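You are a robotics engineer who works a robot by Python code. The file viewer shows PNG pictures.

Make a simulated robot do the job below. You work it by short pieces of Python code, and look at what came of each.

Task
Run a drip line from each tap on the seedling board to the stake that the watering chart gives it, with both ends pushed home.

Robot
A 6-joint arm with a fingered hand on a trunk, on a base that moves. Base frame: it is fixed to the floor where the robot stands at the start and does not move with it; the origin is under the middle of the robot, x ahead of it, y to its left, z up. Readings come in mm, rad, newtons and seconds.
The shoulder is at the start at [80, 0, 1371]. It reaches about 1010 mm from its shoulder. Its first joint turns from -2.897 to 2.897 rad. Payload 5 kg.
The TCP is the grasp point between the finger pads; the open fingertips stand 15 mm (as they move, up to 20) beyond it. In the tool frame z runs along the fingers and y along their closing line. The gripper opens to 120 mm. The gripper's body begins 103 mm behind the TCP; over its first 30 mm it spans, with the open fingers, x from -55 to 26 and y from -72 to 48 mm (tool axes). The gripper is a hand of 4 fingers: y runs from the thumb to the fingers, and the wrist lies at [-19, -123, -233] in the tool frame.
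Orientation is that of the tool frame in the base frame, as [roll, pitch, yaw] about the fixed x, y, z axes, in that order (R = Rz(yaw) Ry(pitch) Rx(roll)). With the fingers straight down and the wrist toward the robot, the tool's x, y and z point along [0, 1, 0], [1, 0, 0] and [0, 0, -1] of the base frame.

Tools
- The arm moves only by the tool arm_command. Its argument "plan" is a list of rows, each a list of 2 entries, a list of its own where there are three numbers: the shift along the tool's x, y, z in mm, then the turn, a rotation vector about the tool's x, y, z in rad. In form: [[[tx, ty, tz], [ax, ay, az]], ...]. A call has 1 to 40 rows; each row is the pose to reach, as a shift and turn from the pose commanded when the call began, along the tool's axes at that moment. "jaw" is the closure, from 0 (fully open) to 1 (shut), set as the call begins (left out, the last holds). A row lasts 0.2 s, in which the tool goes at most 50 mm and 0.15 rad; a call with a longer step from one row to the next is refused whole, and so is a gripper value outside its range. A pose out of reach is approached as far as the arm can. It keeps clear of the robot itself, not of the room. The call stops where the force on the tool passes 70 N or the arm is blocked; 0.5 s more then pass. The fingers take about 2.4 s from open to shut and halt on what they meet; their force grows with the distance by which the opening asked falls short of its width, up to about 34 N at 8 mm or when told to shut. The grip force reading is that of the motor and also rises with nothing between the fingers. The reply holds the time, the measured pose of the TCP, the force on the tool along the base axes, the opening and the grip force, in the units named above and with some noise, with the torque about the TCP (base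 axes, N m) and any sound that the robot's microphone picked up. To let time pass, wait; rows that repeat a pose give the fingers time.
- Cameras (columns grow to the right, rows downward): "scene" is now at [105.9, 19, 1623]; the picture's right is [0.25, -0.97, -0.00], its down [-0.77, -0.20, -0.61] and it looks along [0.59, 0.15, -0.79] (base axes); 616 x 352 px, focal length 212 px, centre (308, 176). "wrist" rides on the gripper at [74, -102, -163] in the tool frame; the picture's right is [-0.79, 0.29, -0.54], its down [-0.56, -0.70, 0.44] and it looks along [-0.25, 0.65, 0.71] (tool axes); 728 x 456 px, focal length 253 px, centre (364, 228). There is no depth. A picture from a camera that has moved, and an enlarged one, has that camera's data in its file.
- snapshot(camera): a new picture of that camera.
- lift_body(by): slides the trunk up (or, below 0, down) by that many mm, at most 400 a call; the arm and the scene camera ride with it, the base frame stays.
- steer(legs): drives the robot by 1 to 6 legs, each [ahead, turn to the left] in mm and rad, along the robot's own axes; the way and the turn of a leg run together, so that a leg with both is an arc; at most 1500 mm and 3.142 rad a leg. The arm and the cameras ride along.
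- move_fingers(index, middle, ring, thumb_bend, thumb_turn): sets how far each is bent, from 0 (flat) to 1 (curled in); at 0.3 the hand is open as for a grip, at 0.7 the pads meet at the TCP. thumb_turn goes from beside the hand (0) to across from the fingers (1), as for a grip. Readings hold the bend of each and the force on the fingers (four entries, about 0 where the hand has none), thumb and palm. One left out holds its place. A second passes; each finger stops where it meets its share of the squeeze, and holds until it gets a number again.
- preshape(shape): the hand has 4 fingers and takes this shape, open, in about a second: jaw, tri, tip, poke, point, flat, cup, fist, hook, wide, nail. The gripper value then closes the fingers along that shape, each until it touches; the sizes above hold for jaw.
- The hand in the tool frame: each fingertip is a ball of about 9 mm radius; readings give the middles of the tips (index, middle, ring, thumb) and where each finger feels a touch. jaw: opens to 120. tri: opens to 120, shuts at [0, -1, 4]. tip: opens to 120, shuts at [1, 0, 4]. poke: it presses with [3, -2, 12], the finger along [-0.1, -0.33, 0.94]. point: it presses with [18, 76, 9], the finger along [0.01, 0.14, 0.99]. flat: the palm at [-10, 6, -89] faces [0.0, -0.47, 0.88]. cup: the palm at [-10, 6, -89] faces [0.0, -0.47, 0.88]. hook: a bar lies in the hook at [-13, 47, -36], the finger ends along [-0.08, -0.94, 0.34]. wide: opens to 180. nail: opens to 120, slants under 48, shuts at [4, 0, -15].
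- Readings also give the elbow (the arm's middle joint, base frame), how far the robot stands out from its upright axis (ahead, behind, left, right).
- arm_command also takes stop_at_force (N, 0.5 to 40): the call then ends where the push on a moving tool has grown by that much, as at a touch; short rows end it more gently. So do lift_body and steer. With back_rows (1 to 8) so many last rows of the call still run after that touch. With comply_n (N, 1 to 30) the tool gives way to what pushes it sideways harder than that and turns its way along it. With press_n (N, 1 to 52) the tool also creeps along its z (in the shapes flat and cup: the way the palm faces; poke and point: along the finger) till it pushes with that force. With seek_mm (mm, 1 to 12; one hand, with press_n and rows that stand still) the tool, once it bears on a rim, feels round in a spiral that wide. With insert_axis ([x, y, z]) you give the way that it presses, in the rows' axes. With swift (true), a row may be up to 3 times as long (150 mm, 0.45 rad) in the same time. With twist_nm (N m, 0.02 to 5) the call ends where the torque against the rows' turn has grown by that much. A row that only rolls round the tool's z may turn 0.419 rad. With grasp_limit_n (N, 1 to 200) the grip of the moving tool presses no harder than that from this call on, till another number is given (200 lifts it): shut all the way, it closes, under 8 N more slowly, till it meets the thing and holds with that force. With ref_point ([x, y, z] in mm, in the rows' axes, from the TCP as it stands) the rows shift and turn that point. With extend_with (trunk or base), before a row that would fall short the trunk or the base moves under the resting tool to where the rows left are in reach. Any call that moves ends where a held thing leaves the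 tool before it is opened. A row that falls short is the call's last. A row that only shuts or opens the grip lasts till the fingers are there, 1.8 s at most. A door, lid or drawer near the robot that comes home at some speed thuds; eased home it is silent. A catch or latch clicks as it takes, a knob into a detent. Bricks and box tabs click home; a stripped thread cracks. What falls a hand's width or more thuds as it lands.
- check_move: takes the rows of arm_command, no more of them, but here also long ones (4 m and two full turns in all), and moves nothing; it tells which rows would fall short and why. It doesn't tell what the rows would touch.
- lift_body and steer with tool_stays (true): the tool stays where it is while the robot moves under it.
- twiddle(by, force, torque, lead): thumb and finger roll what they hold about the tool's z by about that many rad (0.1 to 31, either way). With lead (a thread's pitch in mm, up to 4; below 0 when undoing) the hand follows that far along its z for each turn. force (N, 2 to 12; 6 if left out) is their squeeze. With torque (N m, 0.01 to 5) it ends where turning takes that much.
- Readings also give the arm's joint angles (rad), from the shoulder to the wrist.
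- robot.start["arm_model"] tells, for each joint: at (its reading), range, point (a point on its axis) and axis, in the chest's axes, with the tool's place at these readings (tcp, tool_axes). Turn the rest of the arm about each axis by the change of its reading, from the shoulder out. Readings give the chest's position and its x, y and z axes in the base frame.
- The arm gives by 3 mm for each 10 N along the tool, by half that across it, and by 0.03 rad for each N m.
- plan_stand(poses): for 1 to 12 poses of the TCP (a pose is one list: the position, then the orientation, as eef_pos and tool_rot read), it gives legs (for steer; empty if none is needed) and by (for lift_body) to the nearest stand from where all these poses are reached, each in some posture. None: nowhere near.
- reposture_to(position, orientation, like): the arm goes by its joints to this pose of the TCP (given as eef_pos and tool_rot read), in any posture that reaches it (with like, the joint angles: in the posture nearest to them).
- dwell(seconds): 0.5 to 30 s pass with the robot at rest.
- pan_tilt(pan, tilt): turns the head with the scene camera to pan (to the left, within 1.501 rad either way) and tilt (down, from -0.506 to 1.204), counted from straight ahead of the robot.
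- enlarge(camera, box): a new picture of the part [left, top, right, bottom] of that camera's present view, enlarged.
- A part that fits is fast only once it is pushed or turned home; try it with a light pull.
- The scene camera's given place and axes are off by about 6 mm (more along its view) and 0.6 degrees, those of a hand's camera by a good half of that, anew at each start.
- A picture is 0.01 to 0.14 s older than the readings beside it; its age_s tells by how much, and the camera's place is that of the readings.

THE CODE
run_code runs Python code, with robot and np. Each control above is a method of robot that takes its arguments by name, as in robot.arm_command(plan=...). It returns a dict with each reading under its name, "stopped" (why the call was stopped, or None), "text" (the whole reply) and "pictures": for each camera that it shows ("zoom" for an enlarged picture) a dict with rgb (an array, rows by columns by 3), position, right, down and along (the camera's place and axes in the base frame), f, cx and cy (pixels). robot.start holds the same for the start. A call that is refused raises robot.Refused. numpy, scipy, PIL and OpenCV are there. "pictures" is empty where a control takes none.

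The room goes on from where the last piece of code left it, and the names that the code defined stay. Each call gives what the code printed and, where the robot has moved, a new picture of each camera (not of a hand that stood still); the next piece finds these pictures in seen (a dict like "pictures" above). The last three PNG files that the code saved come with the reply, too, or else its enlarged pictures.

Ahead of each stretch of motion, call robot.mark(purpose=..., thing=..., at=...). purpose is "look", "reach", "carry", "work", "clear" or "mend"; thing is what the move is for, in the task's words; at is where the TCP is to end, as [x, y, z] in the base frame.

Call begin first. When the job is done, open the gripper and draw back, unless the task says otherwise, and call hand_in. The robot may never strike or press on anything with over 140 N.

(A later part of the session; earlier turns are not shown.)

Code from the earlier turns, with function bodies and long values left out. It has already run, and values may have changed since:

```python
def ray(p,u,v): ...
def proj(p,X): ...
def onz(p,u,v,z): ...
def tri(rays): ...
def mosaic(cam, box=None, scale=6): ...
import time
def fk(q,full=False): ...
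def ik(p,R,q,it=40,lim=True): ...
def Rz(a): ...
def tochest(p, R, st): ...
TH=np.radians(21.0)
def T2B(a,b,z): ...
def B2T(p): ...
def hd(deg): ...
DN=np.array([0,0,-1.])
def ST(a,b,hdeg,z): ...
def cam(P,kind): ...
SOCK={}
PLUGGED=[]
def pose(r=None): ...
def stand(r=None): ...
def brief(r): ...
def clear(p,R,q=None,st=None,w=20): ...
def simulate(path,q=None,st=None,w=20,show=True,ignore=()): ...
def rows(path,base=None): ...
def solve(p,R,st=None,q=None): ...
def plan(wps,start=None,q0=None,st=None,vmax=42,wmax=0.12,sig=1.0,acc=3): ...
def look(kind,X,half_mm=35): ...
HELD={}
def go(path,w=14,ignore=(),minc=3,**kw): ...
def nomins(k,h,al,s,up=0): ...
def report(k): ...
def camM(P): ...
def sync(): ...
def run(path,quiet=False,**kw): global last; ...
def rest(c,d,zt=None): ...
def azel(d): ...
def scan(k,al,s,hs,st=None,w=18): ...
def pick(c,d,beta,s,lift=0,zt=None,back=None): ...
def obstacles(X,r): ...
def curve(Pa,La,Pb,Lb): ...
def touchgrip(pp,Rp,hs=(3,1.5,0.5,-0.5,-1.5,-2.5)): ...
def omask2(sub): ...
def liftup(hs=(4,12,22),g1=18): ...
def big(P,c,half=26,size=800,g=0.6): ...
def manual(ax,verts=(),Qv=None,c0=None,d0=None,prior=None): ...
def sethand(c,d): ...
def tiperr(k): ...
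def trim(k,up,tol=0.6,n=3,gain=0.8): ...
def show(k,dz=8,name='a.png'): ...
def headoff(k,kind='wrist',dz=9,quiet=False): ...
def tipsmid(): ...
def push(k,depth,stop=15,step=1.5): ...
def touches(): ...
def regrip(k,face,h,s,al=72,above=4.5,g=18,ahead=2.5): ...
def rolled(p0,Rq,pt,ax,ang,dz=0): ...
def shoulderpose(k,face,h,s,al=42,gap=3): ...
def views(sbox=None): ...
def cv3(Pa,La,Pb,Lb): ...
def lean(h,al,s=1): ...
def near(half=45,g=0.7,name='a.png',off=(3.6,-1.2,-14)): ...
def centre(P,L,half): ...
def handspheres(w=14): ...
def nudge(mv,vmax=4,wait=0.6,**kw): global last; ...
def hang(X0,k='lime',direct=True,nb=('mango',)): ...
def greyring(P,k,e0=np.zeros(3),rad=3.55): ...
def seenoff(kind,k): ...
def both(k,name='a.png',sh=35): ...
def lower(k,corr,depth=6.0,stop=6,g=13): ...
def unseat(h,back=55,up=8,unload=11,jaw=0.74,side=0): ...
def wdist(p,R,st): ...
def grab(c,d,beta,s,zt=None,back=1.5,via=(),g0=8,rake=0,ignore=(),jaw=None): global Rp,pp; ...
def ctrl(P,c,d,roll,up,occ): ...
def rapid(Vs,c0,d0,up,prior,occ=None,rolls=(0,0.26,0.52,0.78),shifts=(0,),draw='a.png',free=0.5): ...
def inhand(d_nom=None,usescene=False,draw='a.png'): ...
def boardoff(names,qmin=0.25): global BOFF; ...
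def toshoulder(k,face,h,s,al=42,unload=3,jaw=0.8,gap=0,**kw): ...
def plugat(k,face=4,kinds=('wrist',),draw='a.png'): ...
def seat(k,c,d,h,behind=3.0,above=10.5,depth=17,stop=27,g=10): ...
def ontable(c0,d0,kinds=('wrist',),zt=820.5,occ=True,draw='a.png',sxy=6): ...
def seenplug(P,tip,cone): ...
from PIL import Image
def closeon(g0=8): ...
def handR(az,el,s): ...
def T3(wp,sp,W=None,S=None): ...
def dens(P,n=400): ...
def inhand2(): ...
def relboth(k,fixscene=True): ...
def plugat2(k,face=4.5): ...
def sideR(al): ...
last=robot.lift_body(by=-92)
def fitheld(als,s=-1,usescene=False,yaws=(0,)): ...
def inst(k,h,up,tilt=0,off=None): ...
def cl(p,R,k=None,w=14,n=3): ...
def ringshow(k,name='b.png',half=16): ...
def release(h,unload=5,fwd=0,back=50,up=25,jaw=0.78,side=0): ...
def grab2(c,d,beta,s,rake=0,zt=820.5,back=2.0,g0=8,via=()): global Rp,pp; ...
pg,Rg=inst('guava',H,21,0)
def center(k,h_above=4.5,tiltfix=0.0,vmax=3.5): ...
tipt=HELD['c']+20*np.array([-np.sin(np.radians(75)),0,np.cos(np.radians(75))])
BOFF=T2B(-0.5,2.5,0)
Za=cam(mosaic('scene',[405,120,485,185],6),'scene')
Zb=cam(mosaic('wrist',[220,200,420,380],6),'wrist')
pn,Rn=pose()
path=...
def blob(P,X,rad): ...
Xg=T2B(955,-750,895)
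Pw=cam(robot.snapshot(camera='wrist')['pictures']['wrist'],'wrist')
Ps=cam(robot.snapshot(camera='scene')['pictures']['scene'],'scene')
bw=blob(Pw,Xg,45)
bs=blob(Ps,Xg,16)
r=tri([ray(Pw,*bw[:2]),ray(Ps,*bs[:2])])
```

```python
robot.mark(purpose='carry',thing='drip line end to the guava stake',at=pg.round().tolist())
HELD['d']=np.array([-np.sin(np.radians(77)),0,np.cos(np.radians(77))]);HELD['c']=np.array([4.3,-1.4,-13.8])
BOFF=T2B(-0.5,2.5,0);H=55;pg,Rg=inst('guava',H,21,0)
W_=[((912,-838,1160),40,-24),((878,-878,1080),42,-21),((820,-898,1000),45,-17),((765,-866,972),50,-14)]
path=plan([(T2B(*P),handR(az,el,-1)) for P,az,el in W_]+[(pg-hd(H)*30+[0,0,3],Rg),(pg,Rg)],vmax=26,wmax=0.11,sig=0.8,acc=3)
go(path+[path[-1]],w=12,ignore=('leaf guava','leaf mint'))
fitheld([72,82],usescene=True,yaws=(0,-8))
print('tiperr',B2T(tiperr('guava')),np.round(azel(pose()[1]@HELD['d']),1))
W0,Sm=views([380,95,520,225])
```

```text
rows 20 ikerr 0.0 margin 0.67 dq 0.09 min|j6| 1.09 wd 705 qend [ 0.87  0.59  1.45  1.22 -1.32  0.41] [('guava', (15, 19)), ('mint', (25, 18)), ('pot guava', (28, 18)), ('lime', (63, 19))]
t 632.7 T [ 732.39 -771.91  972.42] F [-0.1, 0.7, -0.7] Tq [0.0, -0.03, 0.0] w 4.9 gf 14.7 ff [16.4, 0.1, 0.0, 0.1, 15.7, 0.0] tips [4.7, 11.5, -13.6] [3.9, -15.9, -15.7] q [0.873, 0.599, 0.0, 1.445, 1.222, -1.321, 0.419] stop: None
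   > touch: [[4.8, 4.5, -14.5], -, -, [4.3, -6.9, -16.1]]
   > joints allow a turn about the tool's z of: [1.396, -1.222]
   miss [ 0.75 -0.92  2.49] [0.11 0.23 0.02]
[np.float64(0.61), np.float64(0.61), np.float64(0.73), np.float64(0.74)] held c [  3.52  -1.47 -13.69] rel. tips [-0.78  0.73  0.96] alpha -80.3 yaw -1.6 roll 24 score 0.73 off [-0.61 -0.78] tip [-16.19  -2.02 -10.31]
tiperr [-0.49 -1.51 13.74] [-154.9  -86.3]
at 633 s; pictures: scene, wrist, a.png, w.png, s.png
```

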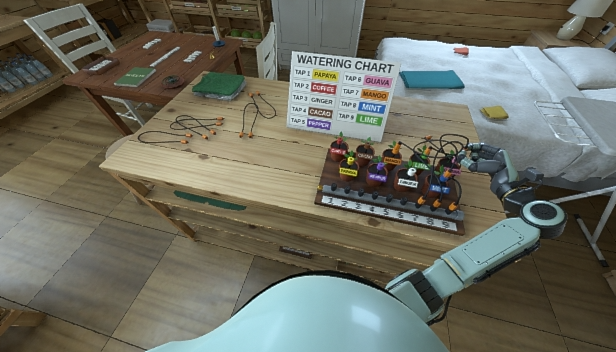

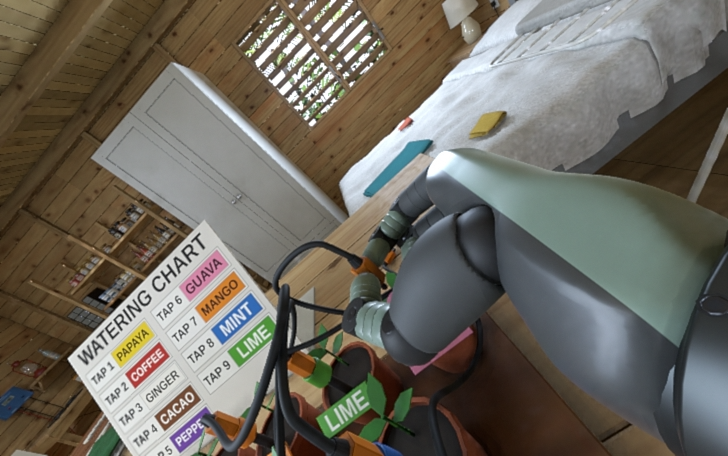

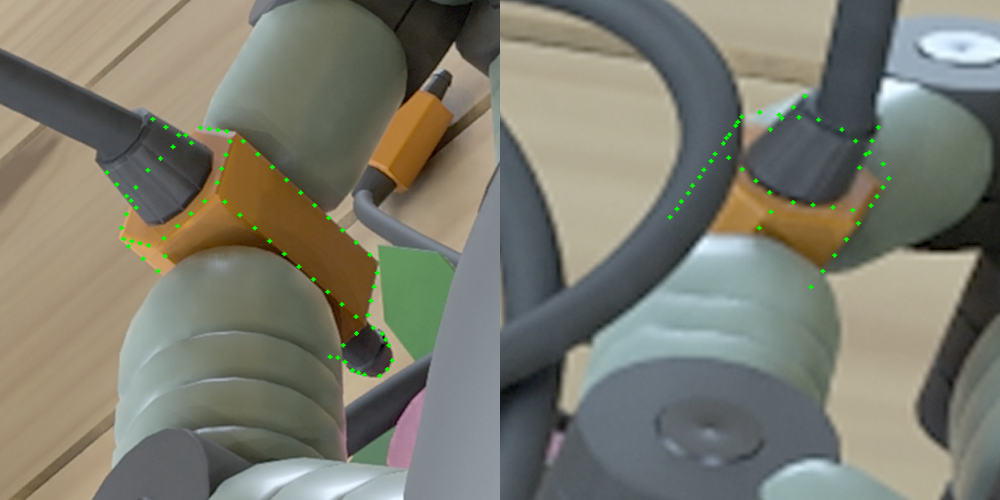

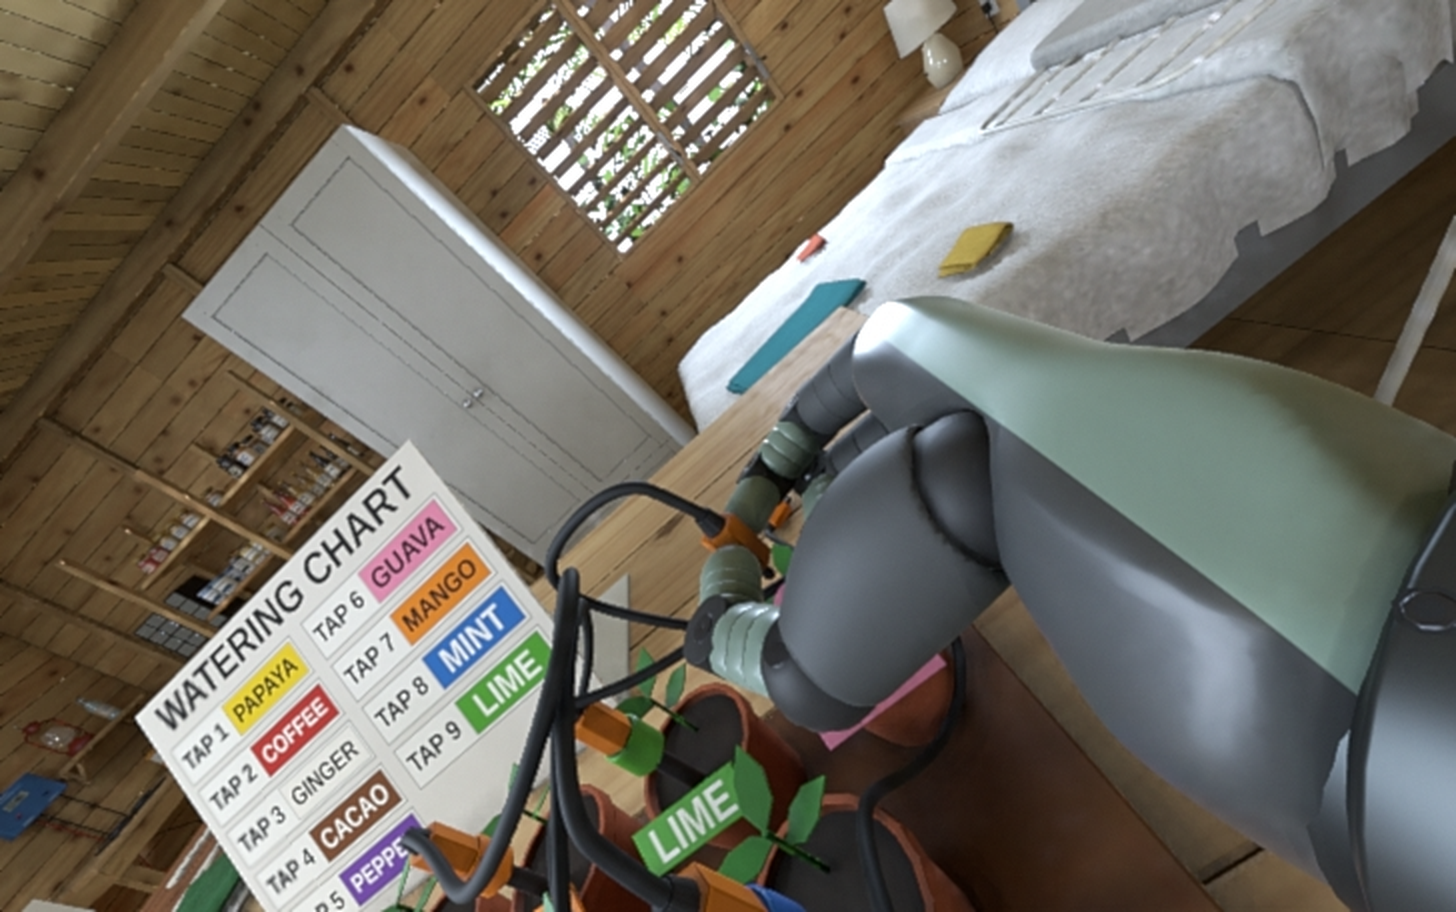

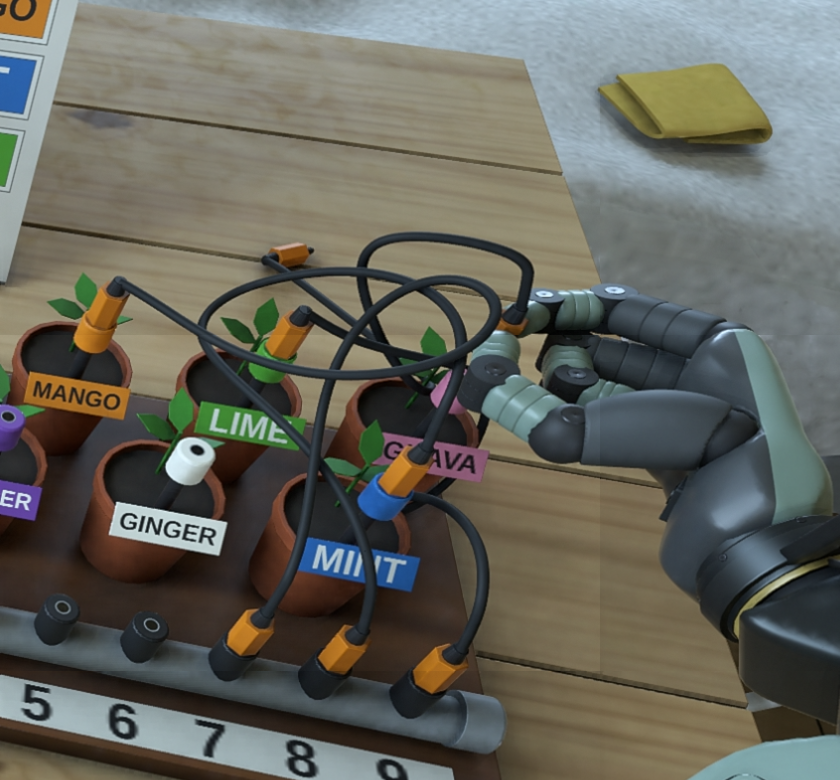

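```python
center('guava',5,1.0)
fitheld([80],usescene=False)
e=ringshow('guava');print('tiperr',B2T(tiperr('guava')),np.round(azel(pose()[1]@HELD['d']),1))
```

```text
tiperr [-1.19  0.68  4.96] [0.0, 1.0, 1.1]
[np.float64(0.76)] held c [  3.73  -1.7  -14.02] rel. tips [-0.57  0.5   0.63] alpha -79.9 yaw -1.3 roll 25 score 0.74 off [0. 0.] tip [-15.96  -2.15 -10.5 ]
ring [0.53 3.06 0.  ] 1.0 3.26
tiperr [-1.39  0.63  5.22] [ 29.8 -89.3]
at 634 s; pictures: scene, wrist, a.png, b.png
```

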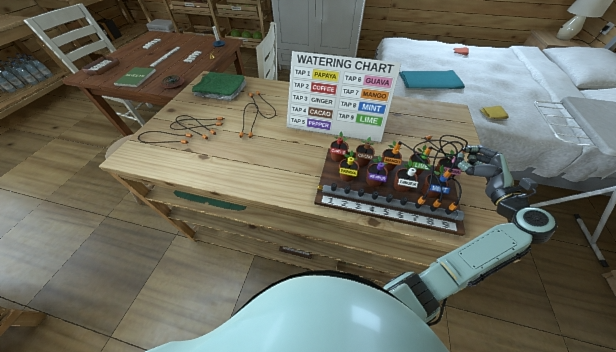

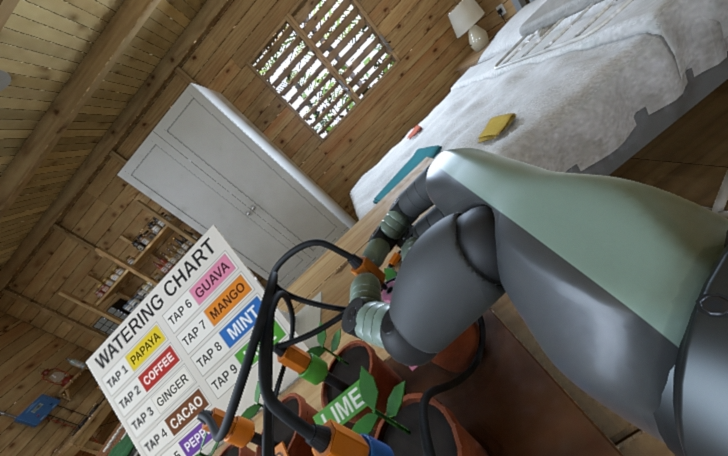

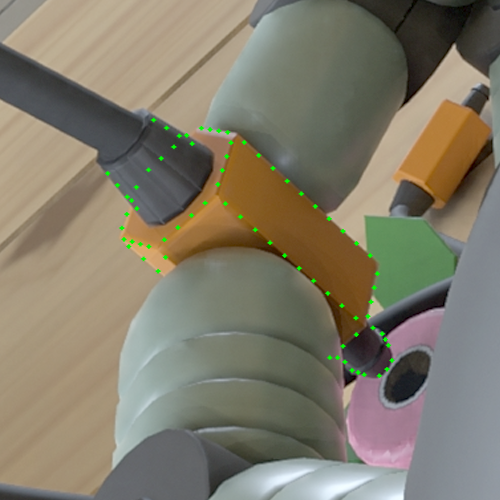

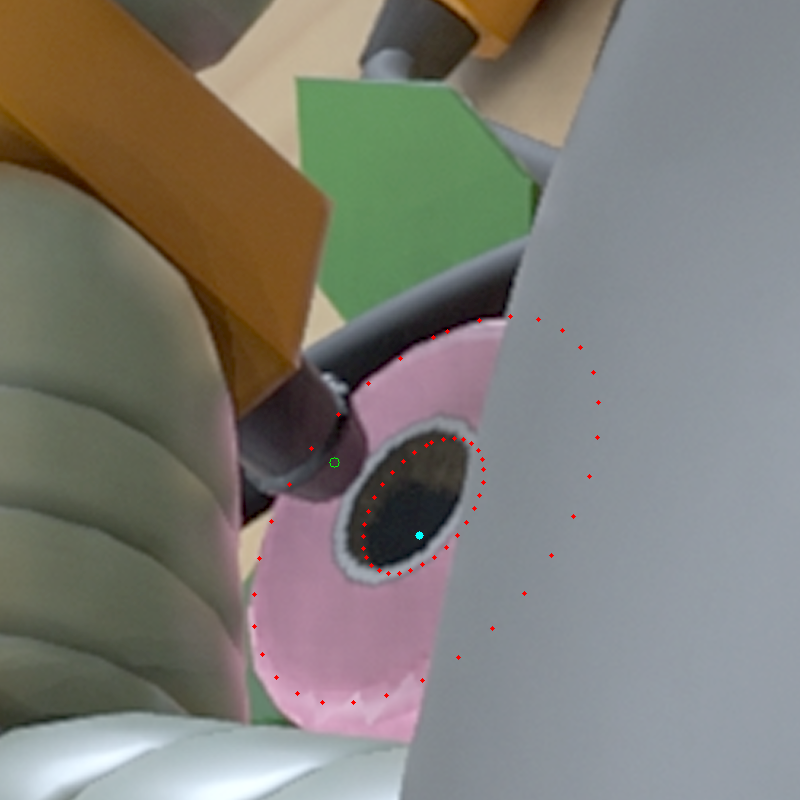

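```python
for k in ('pepper','ginger','cacao','t5','t6'):
    try: print(k,B2T(seenoff('scene',k)))
    except Exception as ex: print(k,ex)
fitheld([80],usescene=True)
x=relboth('guava')
Qa,Qb=both('guava',name='b.png')
```

```text
pepper [-1.25  1.69  0.  ]
ginger [-1.12  1.7   0.  ]
cacao [-1.22  1.66  0.  ]
t5 [-1.17  1.69  0.  ]
t6 [-1.1   1.71  0.  ]
[np.float64(0.73)] held c [  3.52  -1.4  -13.63] rel. tips [-0.78  0.8   1.02] alpha -80.1 yaw -1.7 roll 25 score 0.72 off [-0.36 -0.4 ] tip [-16.17  -1.98 -10.2 ]
  ring [0.52 3.06 0.  ] 1.0 3.26
  face-hole [ 1.23  1.03 12.38] tip-hole [1.25 1.08 3.38] resid [-0.2  -0.36 -0.14  0.37]
at 634 s; pictures: a.png, b.png
```

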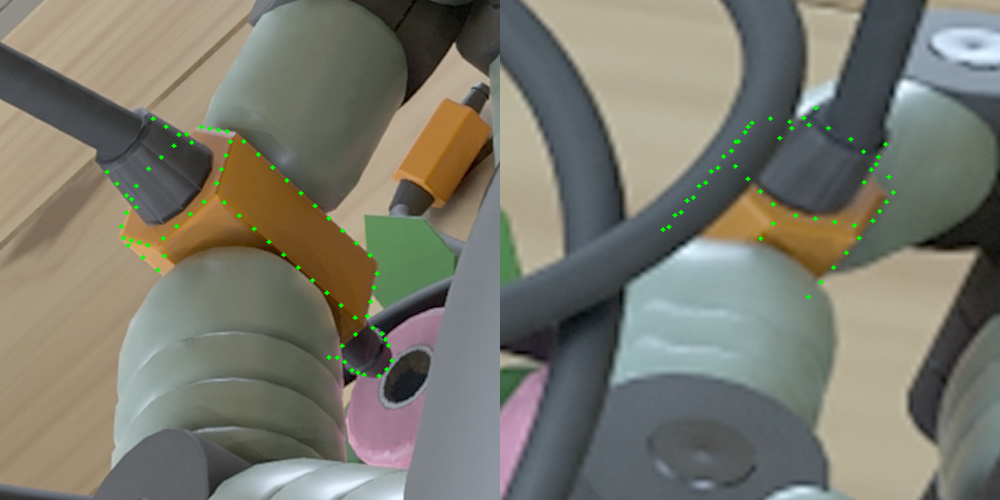

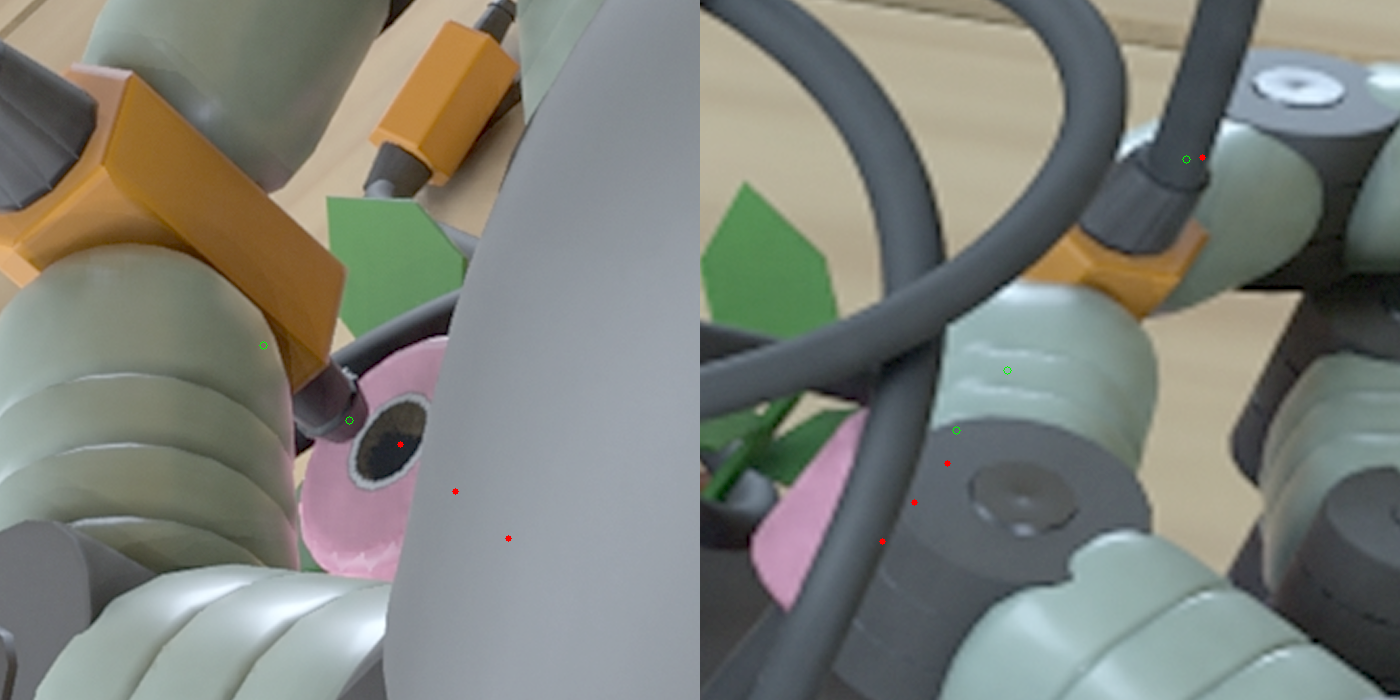

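```python
EB=T2B(-1.17,1.69,0);BOFF=T2B(-1.3,2.4,0)
robot.mark(purpose='work',thing='drip line end into the guava stake',at=(pose()[0]-[0,0,14]).round().tolist())
lower('guava',T2B(0.4,-0.8,0),depth=7,stop=6,g=22)
fitheld([80],usescene=False);e=ringshow('guava');print('tiperr',B2T(tiperr('guava')),np.round(azel(pose()[1]@HELD['d']),1))
```

```text
t 636.2 T [ 731.08 -771.29  955.59] F [-0.7, 0.3, 1.6] Tq [-0.01, 0.03, -0.03] w 5.8 gf 22.3 ff [22.7, 0.0, 0.1, 0.0, 22.4, 0.0] tips [4.7, 9.6, -14.3] [5.3, -16.4, -17.0] q [0.878, 0.572, 0.0, 1.393, 1.306, -1.271, 0.332] stop: stopped in row 8: the force on the tool changed by as much as was asked; the commanded pose now lies on the row's line, as far along as the tool got
   > touch: [[3.6, 4.9, -13.2], -, -, [3.8, -9.2, -15.8]]
   > joints allow a turn about the tool's z of: [1.396, -1.047]
   > stopped in row 8: the force on the tool changed by as much as was asked; the commanded pose now lies on the row's line, as far along as the tool got
   miss [-0.17 -0.33  3.05] [-0.16 -0.02  0.  ]
tip [-0.07 -0.33 -3.92]
[np.float64(0.6)] held c [  4.68  -2.53 -15.36] rel. tips [-0.32  0.87  0.29] alpha -81.9 yaw -7.4 roll 24 score 0.58 off [0. 0.] tip [-14.96  -5.12 -12.57]
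ring [-2.01  2.73  0.  ] 0.57 3.11
tiperr [-3.91 -0.24 -2.41] [159.8 -84. ]
at 636 s; pictures: scene, wrist, a.png, b.png
```

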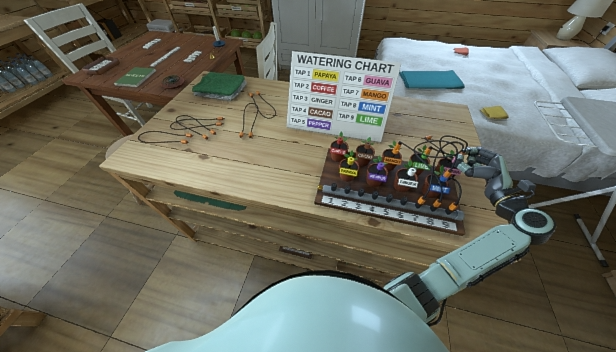

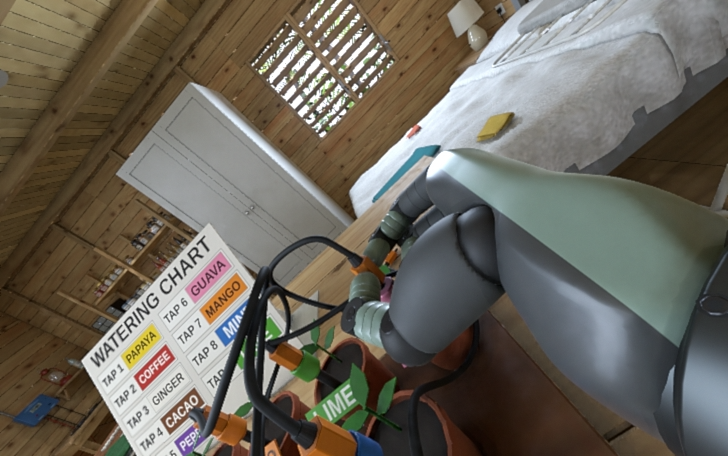

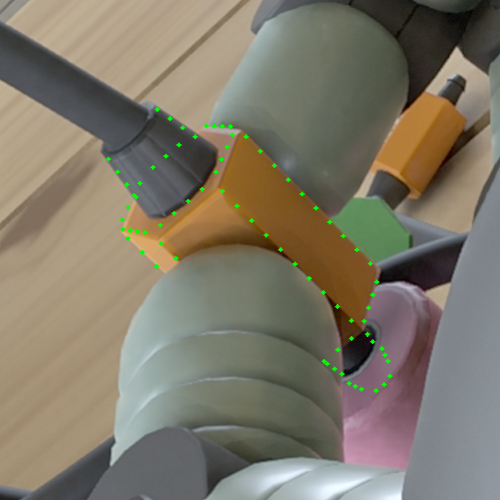

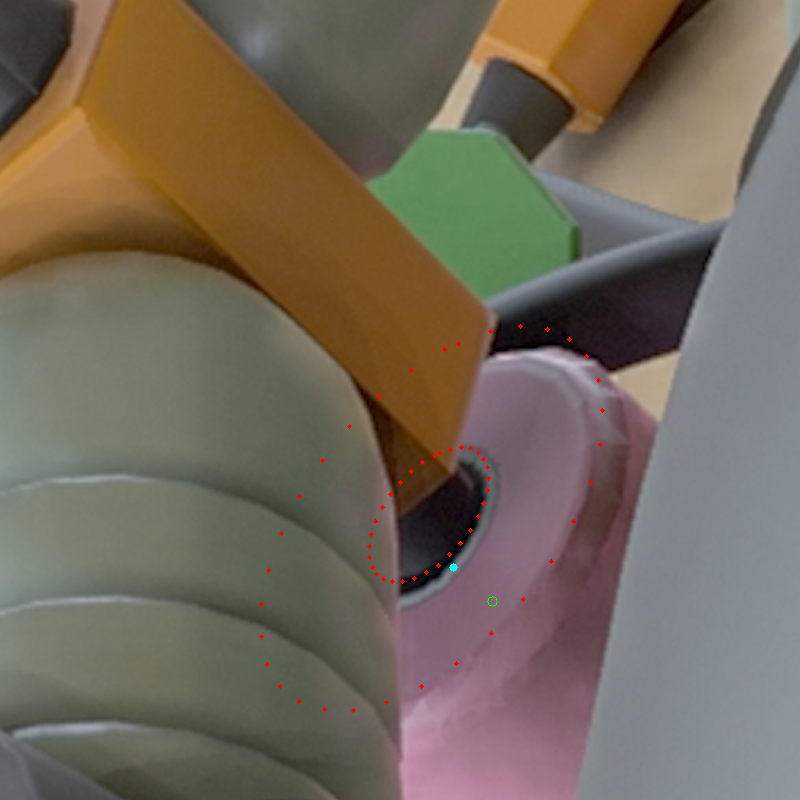

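```python
def pushhome(k,mv=np.zeros(3),n=24,g=28,rowsn=8):
    pn,Rn=pose()
    run([(pn+mv*min(1,(i+1)/3),Rn) for i in range(rowsn)],press_n=n,insert_axis=(Rn.T@DN).tolist(),grasp_limit_n=g)
    print('tips mid',B2T(tipsmid()-SOCK[k]-BOFF));return 'snap' in last['text']
ok=pushhome('guava');print(ok)
X=SOCK['guava']+[0,0,6];Qa=big(look('wrist',X,25),X,20,700,0.6);Image.fromarray(Qa['show']).save('b.png')
```

```text
t 637.9 T [ 730.02 -770.39  948.85] F [-1.5, 0.9, 21.8] Tq [-0.31, 0.12, -0.04] w 6.2 gf 28.2 ff [28.5, 0.0, 0.0, 0.0, 28.0, 0.0] tips [5.9, 10.0, -13.8] [6.3, -14.3, -16.9] q [0.876, 0.565, 0.0, 1.37, 1.316, -1.26, 0.293] stop: None
   > mean force: [-1.12, 0.57, 14.94]
   > touch: [[6.6, 5.7, -13.7], -, -, [5.7, -9.1, -15.7]]
   > joints allow a turn about the tool's z of: [1.571, -1.047]
   > heard: snap
   miss [-1.06  0.89 -6.74] [-0.34 -0.53  0.05]
tips mid [-2.64  0.   12.17]
True
at 638 s; pictures: scene, wrist, b.png
```

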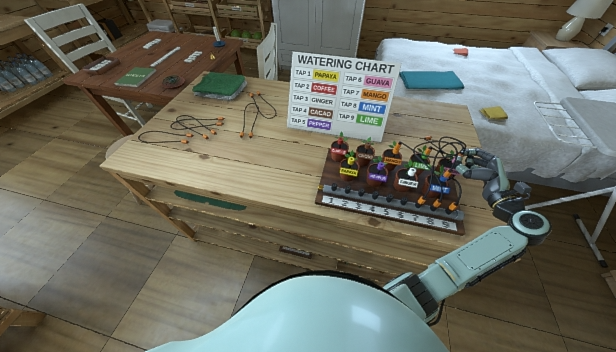

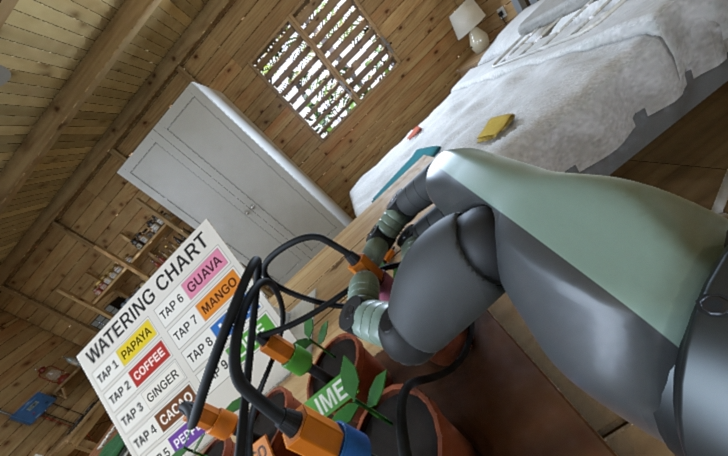

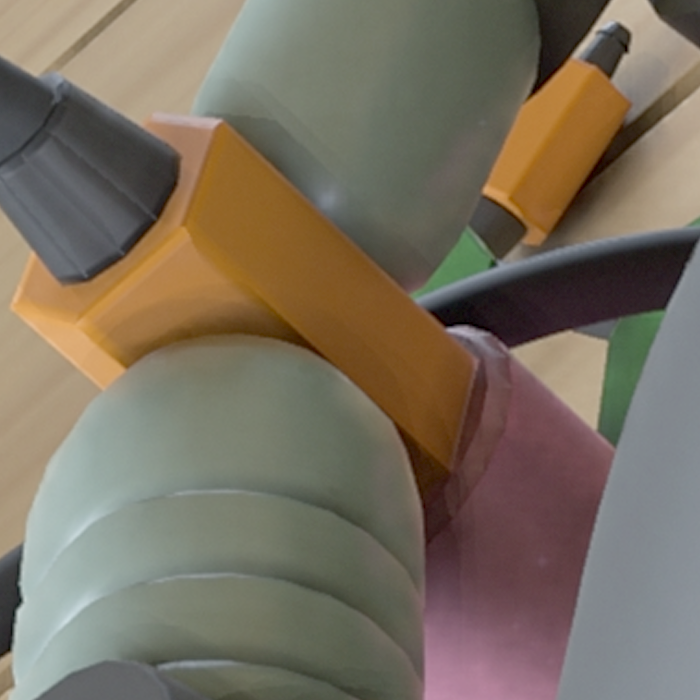

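```python
release(H,unload=8,back=58,up=22,side=-16);PLUGGED.append('guava')
W0,Sm=views([390,105,510,225])
```

```text
t 640.3 T [ 713.06 -829.82  965.7 ] F [-0.6, 0.2, -0.1] Tq [0.04, -0.04, 0.0] w 27.9 gf 0.1 ff [0.0, 0.0, 0.0, 0.0, 0.0, 0.0] tips [4.0, 22.3, -14.5] [3.0, -22.5, -16.8] q [0.96, 0.668, 0.0, 1.246, 1.356, -1.335, 0.262] stop: None
   > joints allow a turn about the tool's z of: [1.396, -0.873]
   miss [  3.2   -2.74 -13.15] [0.37 0.43 0.01]
at 640 s; pictures: scene, wrist, w.png, s.png
```

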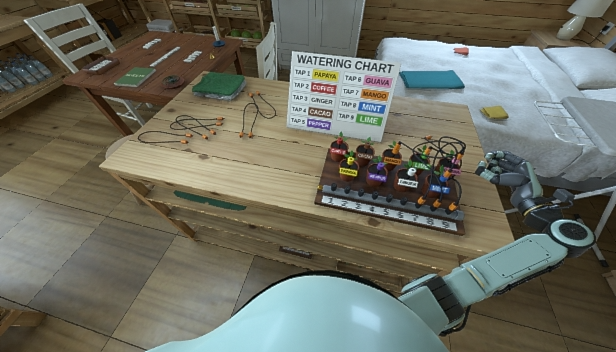

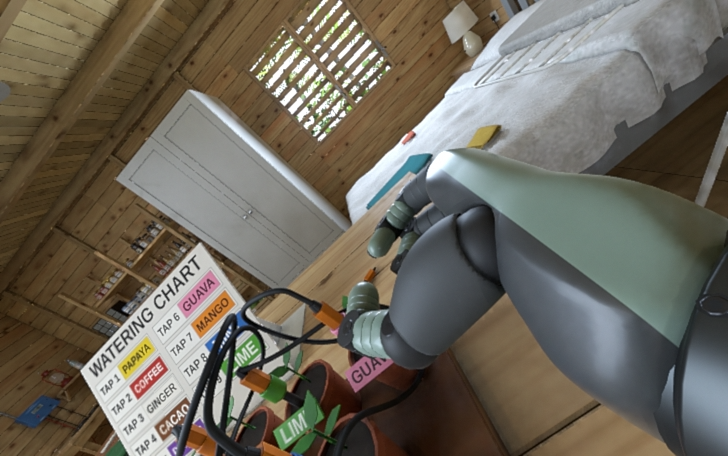

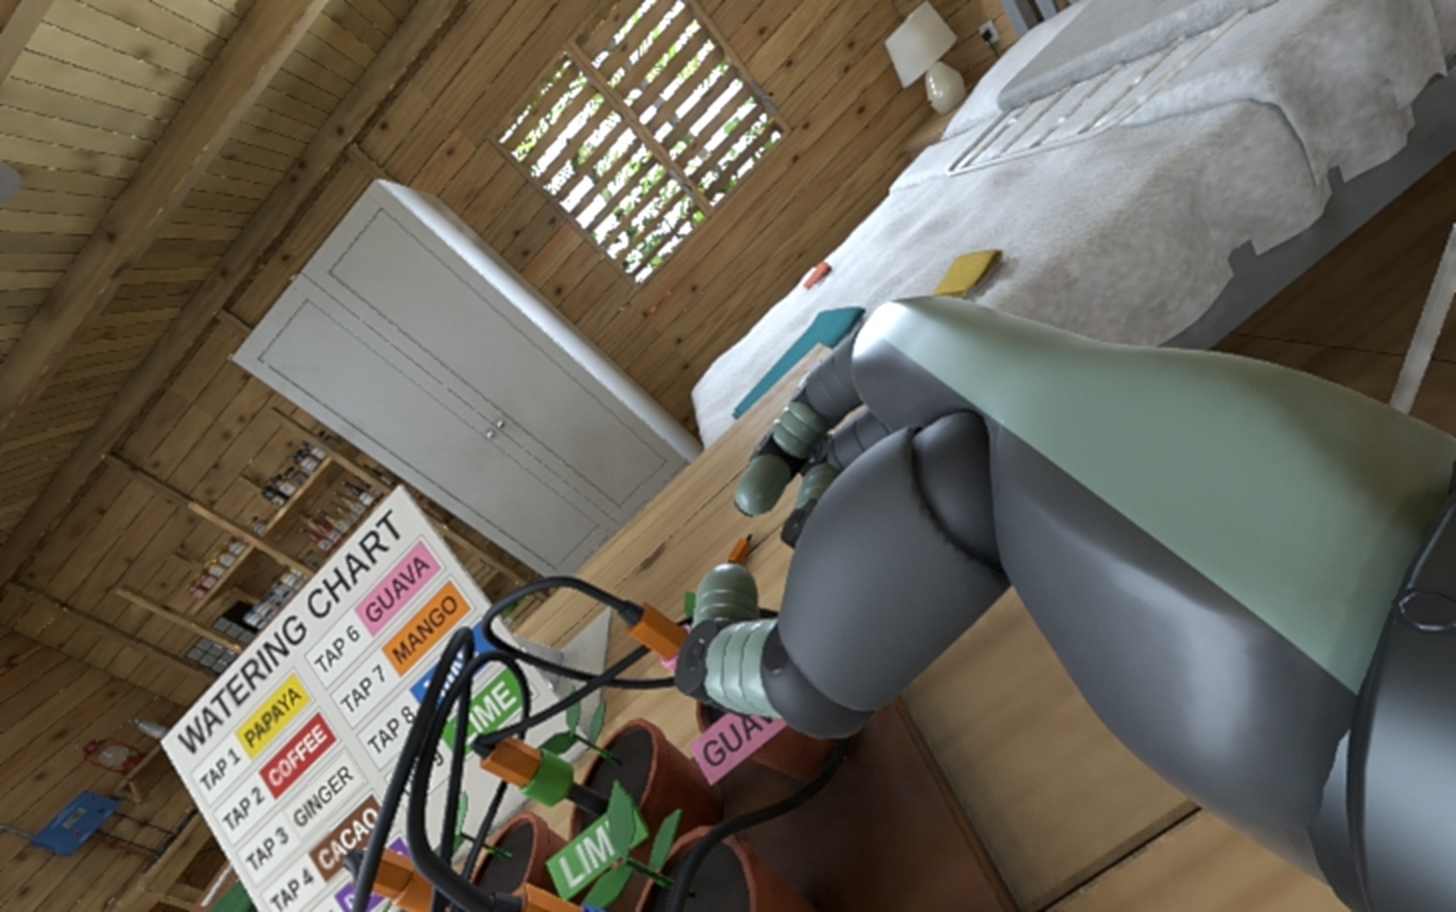

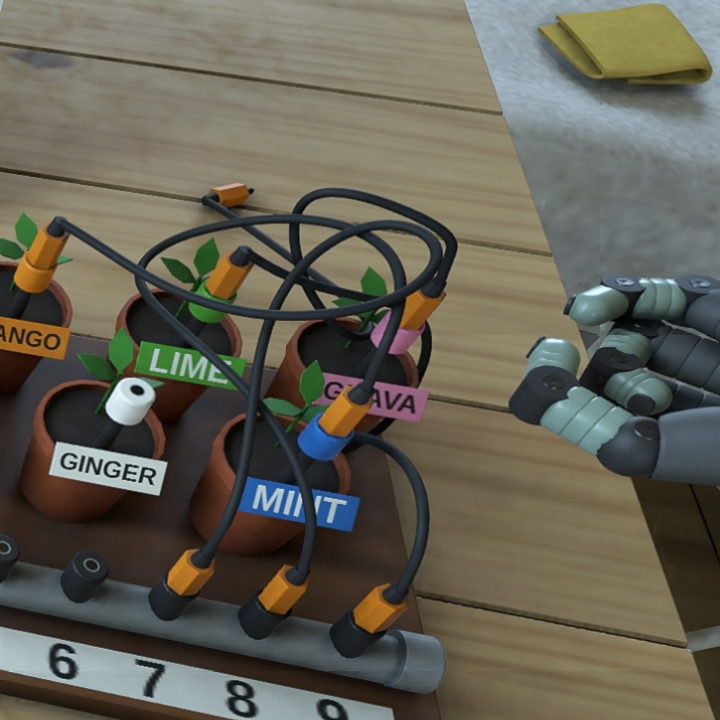

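```python
c0,d0=seenplug(Sm,(253,190),(205,202));print(B2T(c0),azel(d0))
cb,db=ontable(c0,d0*[1,1,0]/np.linalg.norm(d0[:2]),kinds=('scene','wrist')[::-1],occ=False,sxy=15)
for px,z in (((205,202),828),((235,222),835),((290,262),850)): print(B2T(onz(Sm,*px,z)))
for st,name in ((stand(),'now'),(ST(51,-442,0,1300),'high'),(ST(138,-442,0,1300),'fwd high'),(ST(138,-442,0,1198),'fwd')):
    for s in (-1,1):
        for be in (13,25):
            p,R=pick(cb,db,be,s);q=solve(p,R,st);print(name,s,be,round(wdist(p,R,st)),q, None if q is None else [(a,round(b)) for a,b in sorted(clear(p,R,q,st,24).items(),key=lambda t:t[1]) if a!='table' and 'leaf' not in a][:3])
```

```text
[ 949.74 -759.98  827.5 ] (np.float64(-58.1), np.float64(0.0))
plug [ 950.68 -760.48  827.52] [-61.3   1.1] score 0.79 [-1.55  0.63]
[ 938.4 -742.5  828. ]
[ 913.51 -757.61  835.  ]
[ 864.15 -781.32  850.  ]
now -1 13 794 None None
now -1 25 761 None None
now 1 13 939 None None
now 1 25 916 None None
high -1 13 817 None None
high -1 25 787 None None
high 1 13 959 None None
high 1 25 939 None None
fwd high -1 13 745 [ 0.53  1.01  0.    0.46  0.56 -0.97 -1.28] [('guava', 40), ('lime', 50), ('pot lime', 53)]
fwd high -1 25 715 [ 0.5   0.81  0.    0.84  0.43 -0.95 -1.25] [('lime', 11), ('pot lime', 23), ('guava', 26)]
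fwd high 1 13 877 None None
fwd high 1 25 858 None None
fwd -1 13 717 [ 0.53  0.98  0.    0.82  0.48 -1.26 -1.1 ] [('mint', 2), ('lime', 8), ('guava', 12)]
fwd -1 25 683 [ 0.5   0.84  0.    1.07  0.37 -1.2  -1.13] [('lime', -14), ('ginger', -7), ('mint', 2)]
fwd 1 13 852 None None
fwd 1 25 830 None None
at 640 s; pictures: a.png
```

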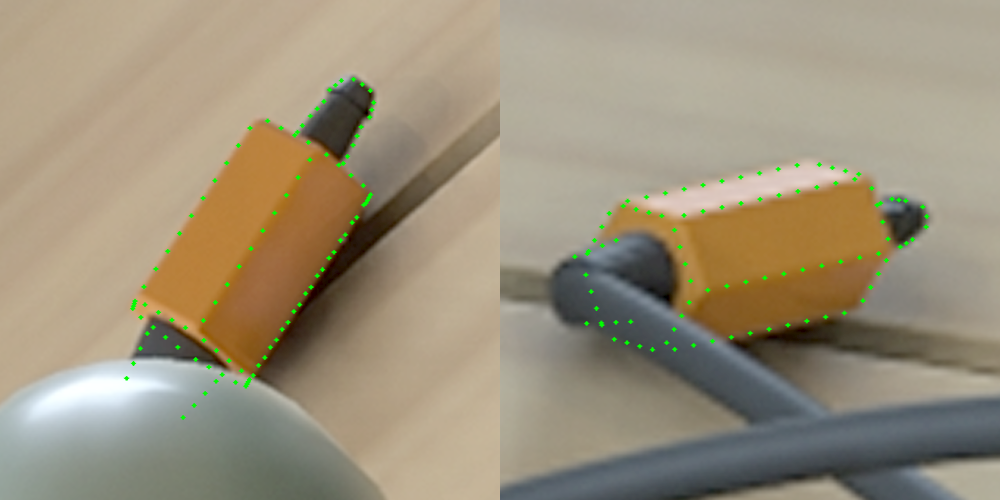

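```python
def armz(q,st):
    P=fk(q,True)[2];Rc=Rz(st[2]);o=np.array([st[0],st[1],st[3]]);P=P@Rc.T+o;return [np.round(B2T(P[i])) for i in (2,4)]
for be in (16,20,25,30):
    for zt in (1290,1320,1350,1380):
        st=ST(141,-442,0,zt);p,R=pick(cb,db,be,-1);q=solve(p,R,st)
        if q is not None and wdist(p,R,st)<742: print(be,zt,round(wdist(p,R,st)),armz(q,st),[(a,round(b)) for a,b in sorted(clear(p,R,q,st,24).items(),key=lambda t:t[1]) if a!='table' and 'leaf' not in a][:2])
for al in (60,66,72):
    print(al);scan('t6',al,-1,[-45,-35,-25],ST(141,-442,0,1320))
```

```text
16 1290 731 [array([ 522., -615., 1074.]), array([ 817., -785., 1042.])] [('guava', 32), ('lime', 33)]
16 1320 742 [array([ 527., -618., 1114.]), array([ 817., -785., 1042.])] [('guava', 37), ('lime', 44)]
20 1290 720 [array([ 512., -605., 1054.]), array([ 810., -773., 1039.])] [('lime', 20), ('guava', 27)]
20 1320 731 [array([ 515., -607., 1088.]), array([ 810., -773., 1039.])] [('lime', 30), ('guava', 32)]
25 1290 708 [array([ 501., -594., 1033.]), array([ 801., -757., 1034.])] [('lime', 7), ('mint', 23)]
25 1320 720 [array([ 502., -595., 1065.]), array([ 801., -757., 1034.])] [('lime', 16), ('pot lime', 23)]
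25 1350 732 [array([ 507., -597., 1102.]), array([ 801., -757., 1034.])] [('pot lime', 23), ('lime', 26)]
30 1290 698 [array([ 490., -583., 1017.]), array([ 793., -742., 1026.])] [('lime', -4), ('pot lime', 10)]
30 1320 709 [array([ 491., -583., 1047.]), array([ 793., -742., 1026.])] [('lime', 5), ('pot lime', 10)]
30 1350 722 [array([ 494., -585., 1081.]), array([ 793., -742., 1026.])] [('pot lime', 10), ('lime', 14)]
30 1380 736 [array([ 502., -589., 1123.]), array([ 793., -742., 1026.])] [('pot lime', 10), ('lime', 20)]
60
  h -45 [-0.2   2.09 -1.19 -1.74  2.53] [('t5', 10), ('pot ginger', 10), ('pipe', 15)]
  h -35 [-0.3   2.17 -1.13 -1.55  2.46] [('t5', 5), ('t7', 16), ('pot ginger', 17)]
  h -25 [-0.4   2.24 -1.05 -1.32  2.38] [('t5', 3), ('t7', 13), ('pipe', 21)]
66
  h -45 [-0.22  2.04 -1.26 -1.69  2.65] [('t5', 9), ('pot ginger', 11), ('pipe', 11)]
  h -35 [-0.33  2.13 -1.21 -1.49  2.61] [('t5', 5), ('pipe', 16), ('t4', 16)]
  h -25 [-0.43  2.19 -1.14 -1.25  2.54] [('t5', 2), ('t7', 13), ('t4', 18)]
72
  h -45 [-0.23  1.99 -1.33 -1.65  2.78] [('t5', 6), ('pipe', 7), ('pot ginger', 11)]
  h -35 [-0.34  2.07 -1.3  -1.45  2.75] [('t5', 4), ('pipe', 12), ('t4', 13)]
  h -25 [-0.44  2.14 -1.25 -1.19  2.7 ] [('t5', 1), ('t7', 14), ('t4', 15)]
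at 640 s; pictures: none, as the robot has not moved
```

```python
BE=20;ph,Rh=pick(cb,db,BE,-1,lift=28)
robot.mark(purpose='reach',thing='loose end of the guava drip line',at=ph.round().tolist())
last=robot.lift_body(by=120);print(last['stopped'])
last=robot.steer(legs=[[90,0]]);time.sleep(0.3);sync();print(last['stopped'],B2T(np.array(last['chest position'])),np.degrees(stand()[2]-TH),B2T(pose()[0]))
pn,Rn=pose()
path=plan([(T2B(880,-830,1070),None),(T2B(945,-785,960),None),(ph+[0,0,45],Rh,'j'),(ph,Rh)],vmax=35,wmax=0.13,sig=0.9)
simulate(path,w=27,ignore=('table',));print(robot.check_move(plan=rows(path))['text'].split('\n')[0])
qq=np.array(last['joint angles'])
for p,R in path[::3]:
    qq=ik(*tochest(p,R,stand()),qq)[0];print(np.round(B2T(p)),armz(qq,stand()),np.round(B2T(p+R@[74,-102,-163])))
W0,Sm=views([380,120,520,260])
```

```text
None
None [ 134.36 -443.29 1318.4 ] -0.4084127454596047 [ 796.75 -829.08 1087.51]
rows 19 ikerr 0.0 margin 0.68 dq 0.09 min|j6| 1.00 wd 725 qend [ 0.5   0.88  0.73  0.47 -1.   -1.23] [('leaf lime', (19, 18)), ('lime', (39, 18)), ('guava', (53, 18)), ('leaf guava', (54, 18))]
every row is in reach
[ 803. -829. 1086.] [array([ 378., -677., 1025.]), array([ 568., -949., 1107.])] [ 632. -887. 1186.]
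[ 851. -830. 1076.] [array([ 412., -686., 1055.]), array([ 621., -943., 1141.])] [ 684. -857. 1194.]
[ 892. -821. 1049.] [array([ 443., -680., 1075.]), array([ 673., -918., 1160.])] [ 730. -816. 1176.]
[ 918. -803. 1005.] [array([ 463., -659., 1076.]), array([ 715., -877., 1156.])] [ 760. -770. 1133.]
[ 942. -786.  960.] [array([ 487., -638., 1084.]), array([ 761., -834., 1146.])] [ 787. -735. 1086.]
[ 952. -771.  909.] [array([ 503., -616., 1085.]), array([ 795., -789., 1121.])] [ 798. -711. 1032.]
[ 955. -766.  847.] [array([ 511., -608., 1090.]), array([ 810., -773., 1067.])] [ 802. -705.  970.]
at 644 s; pictures: scene, wrist, w.png, s.png
```

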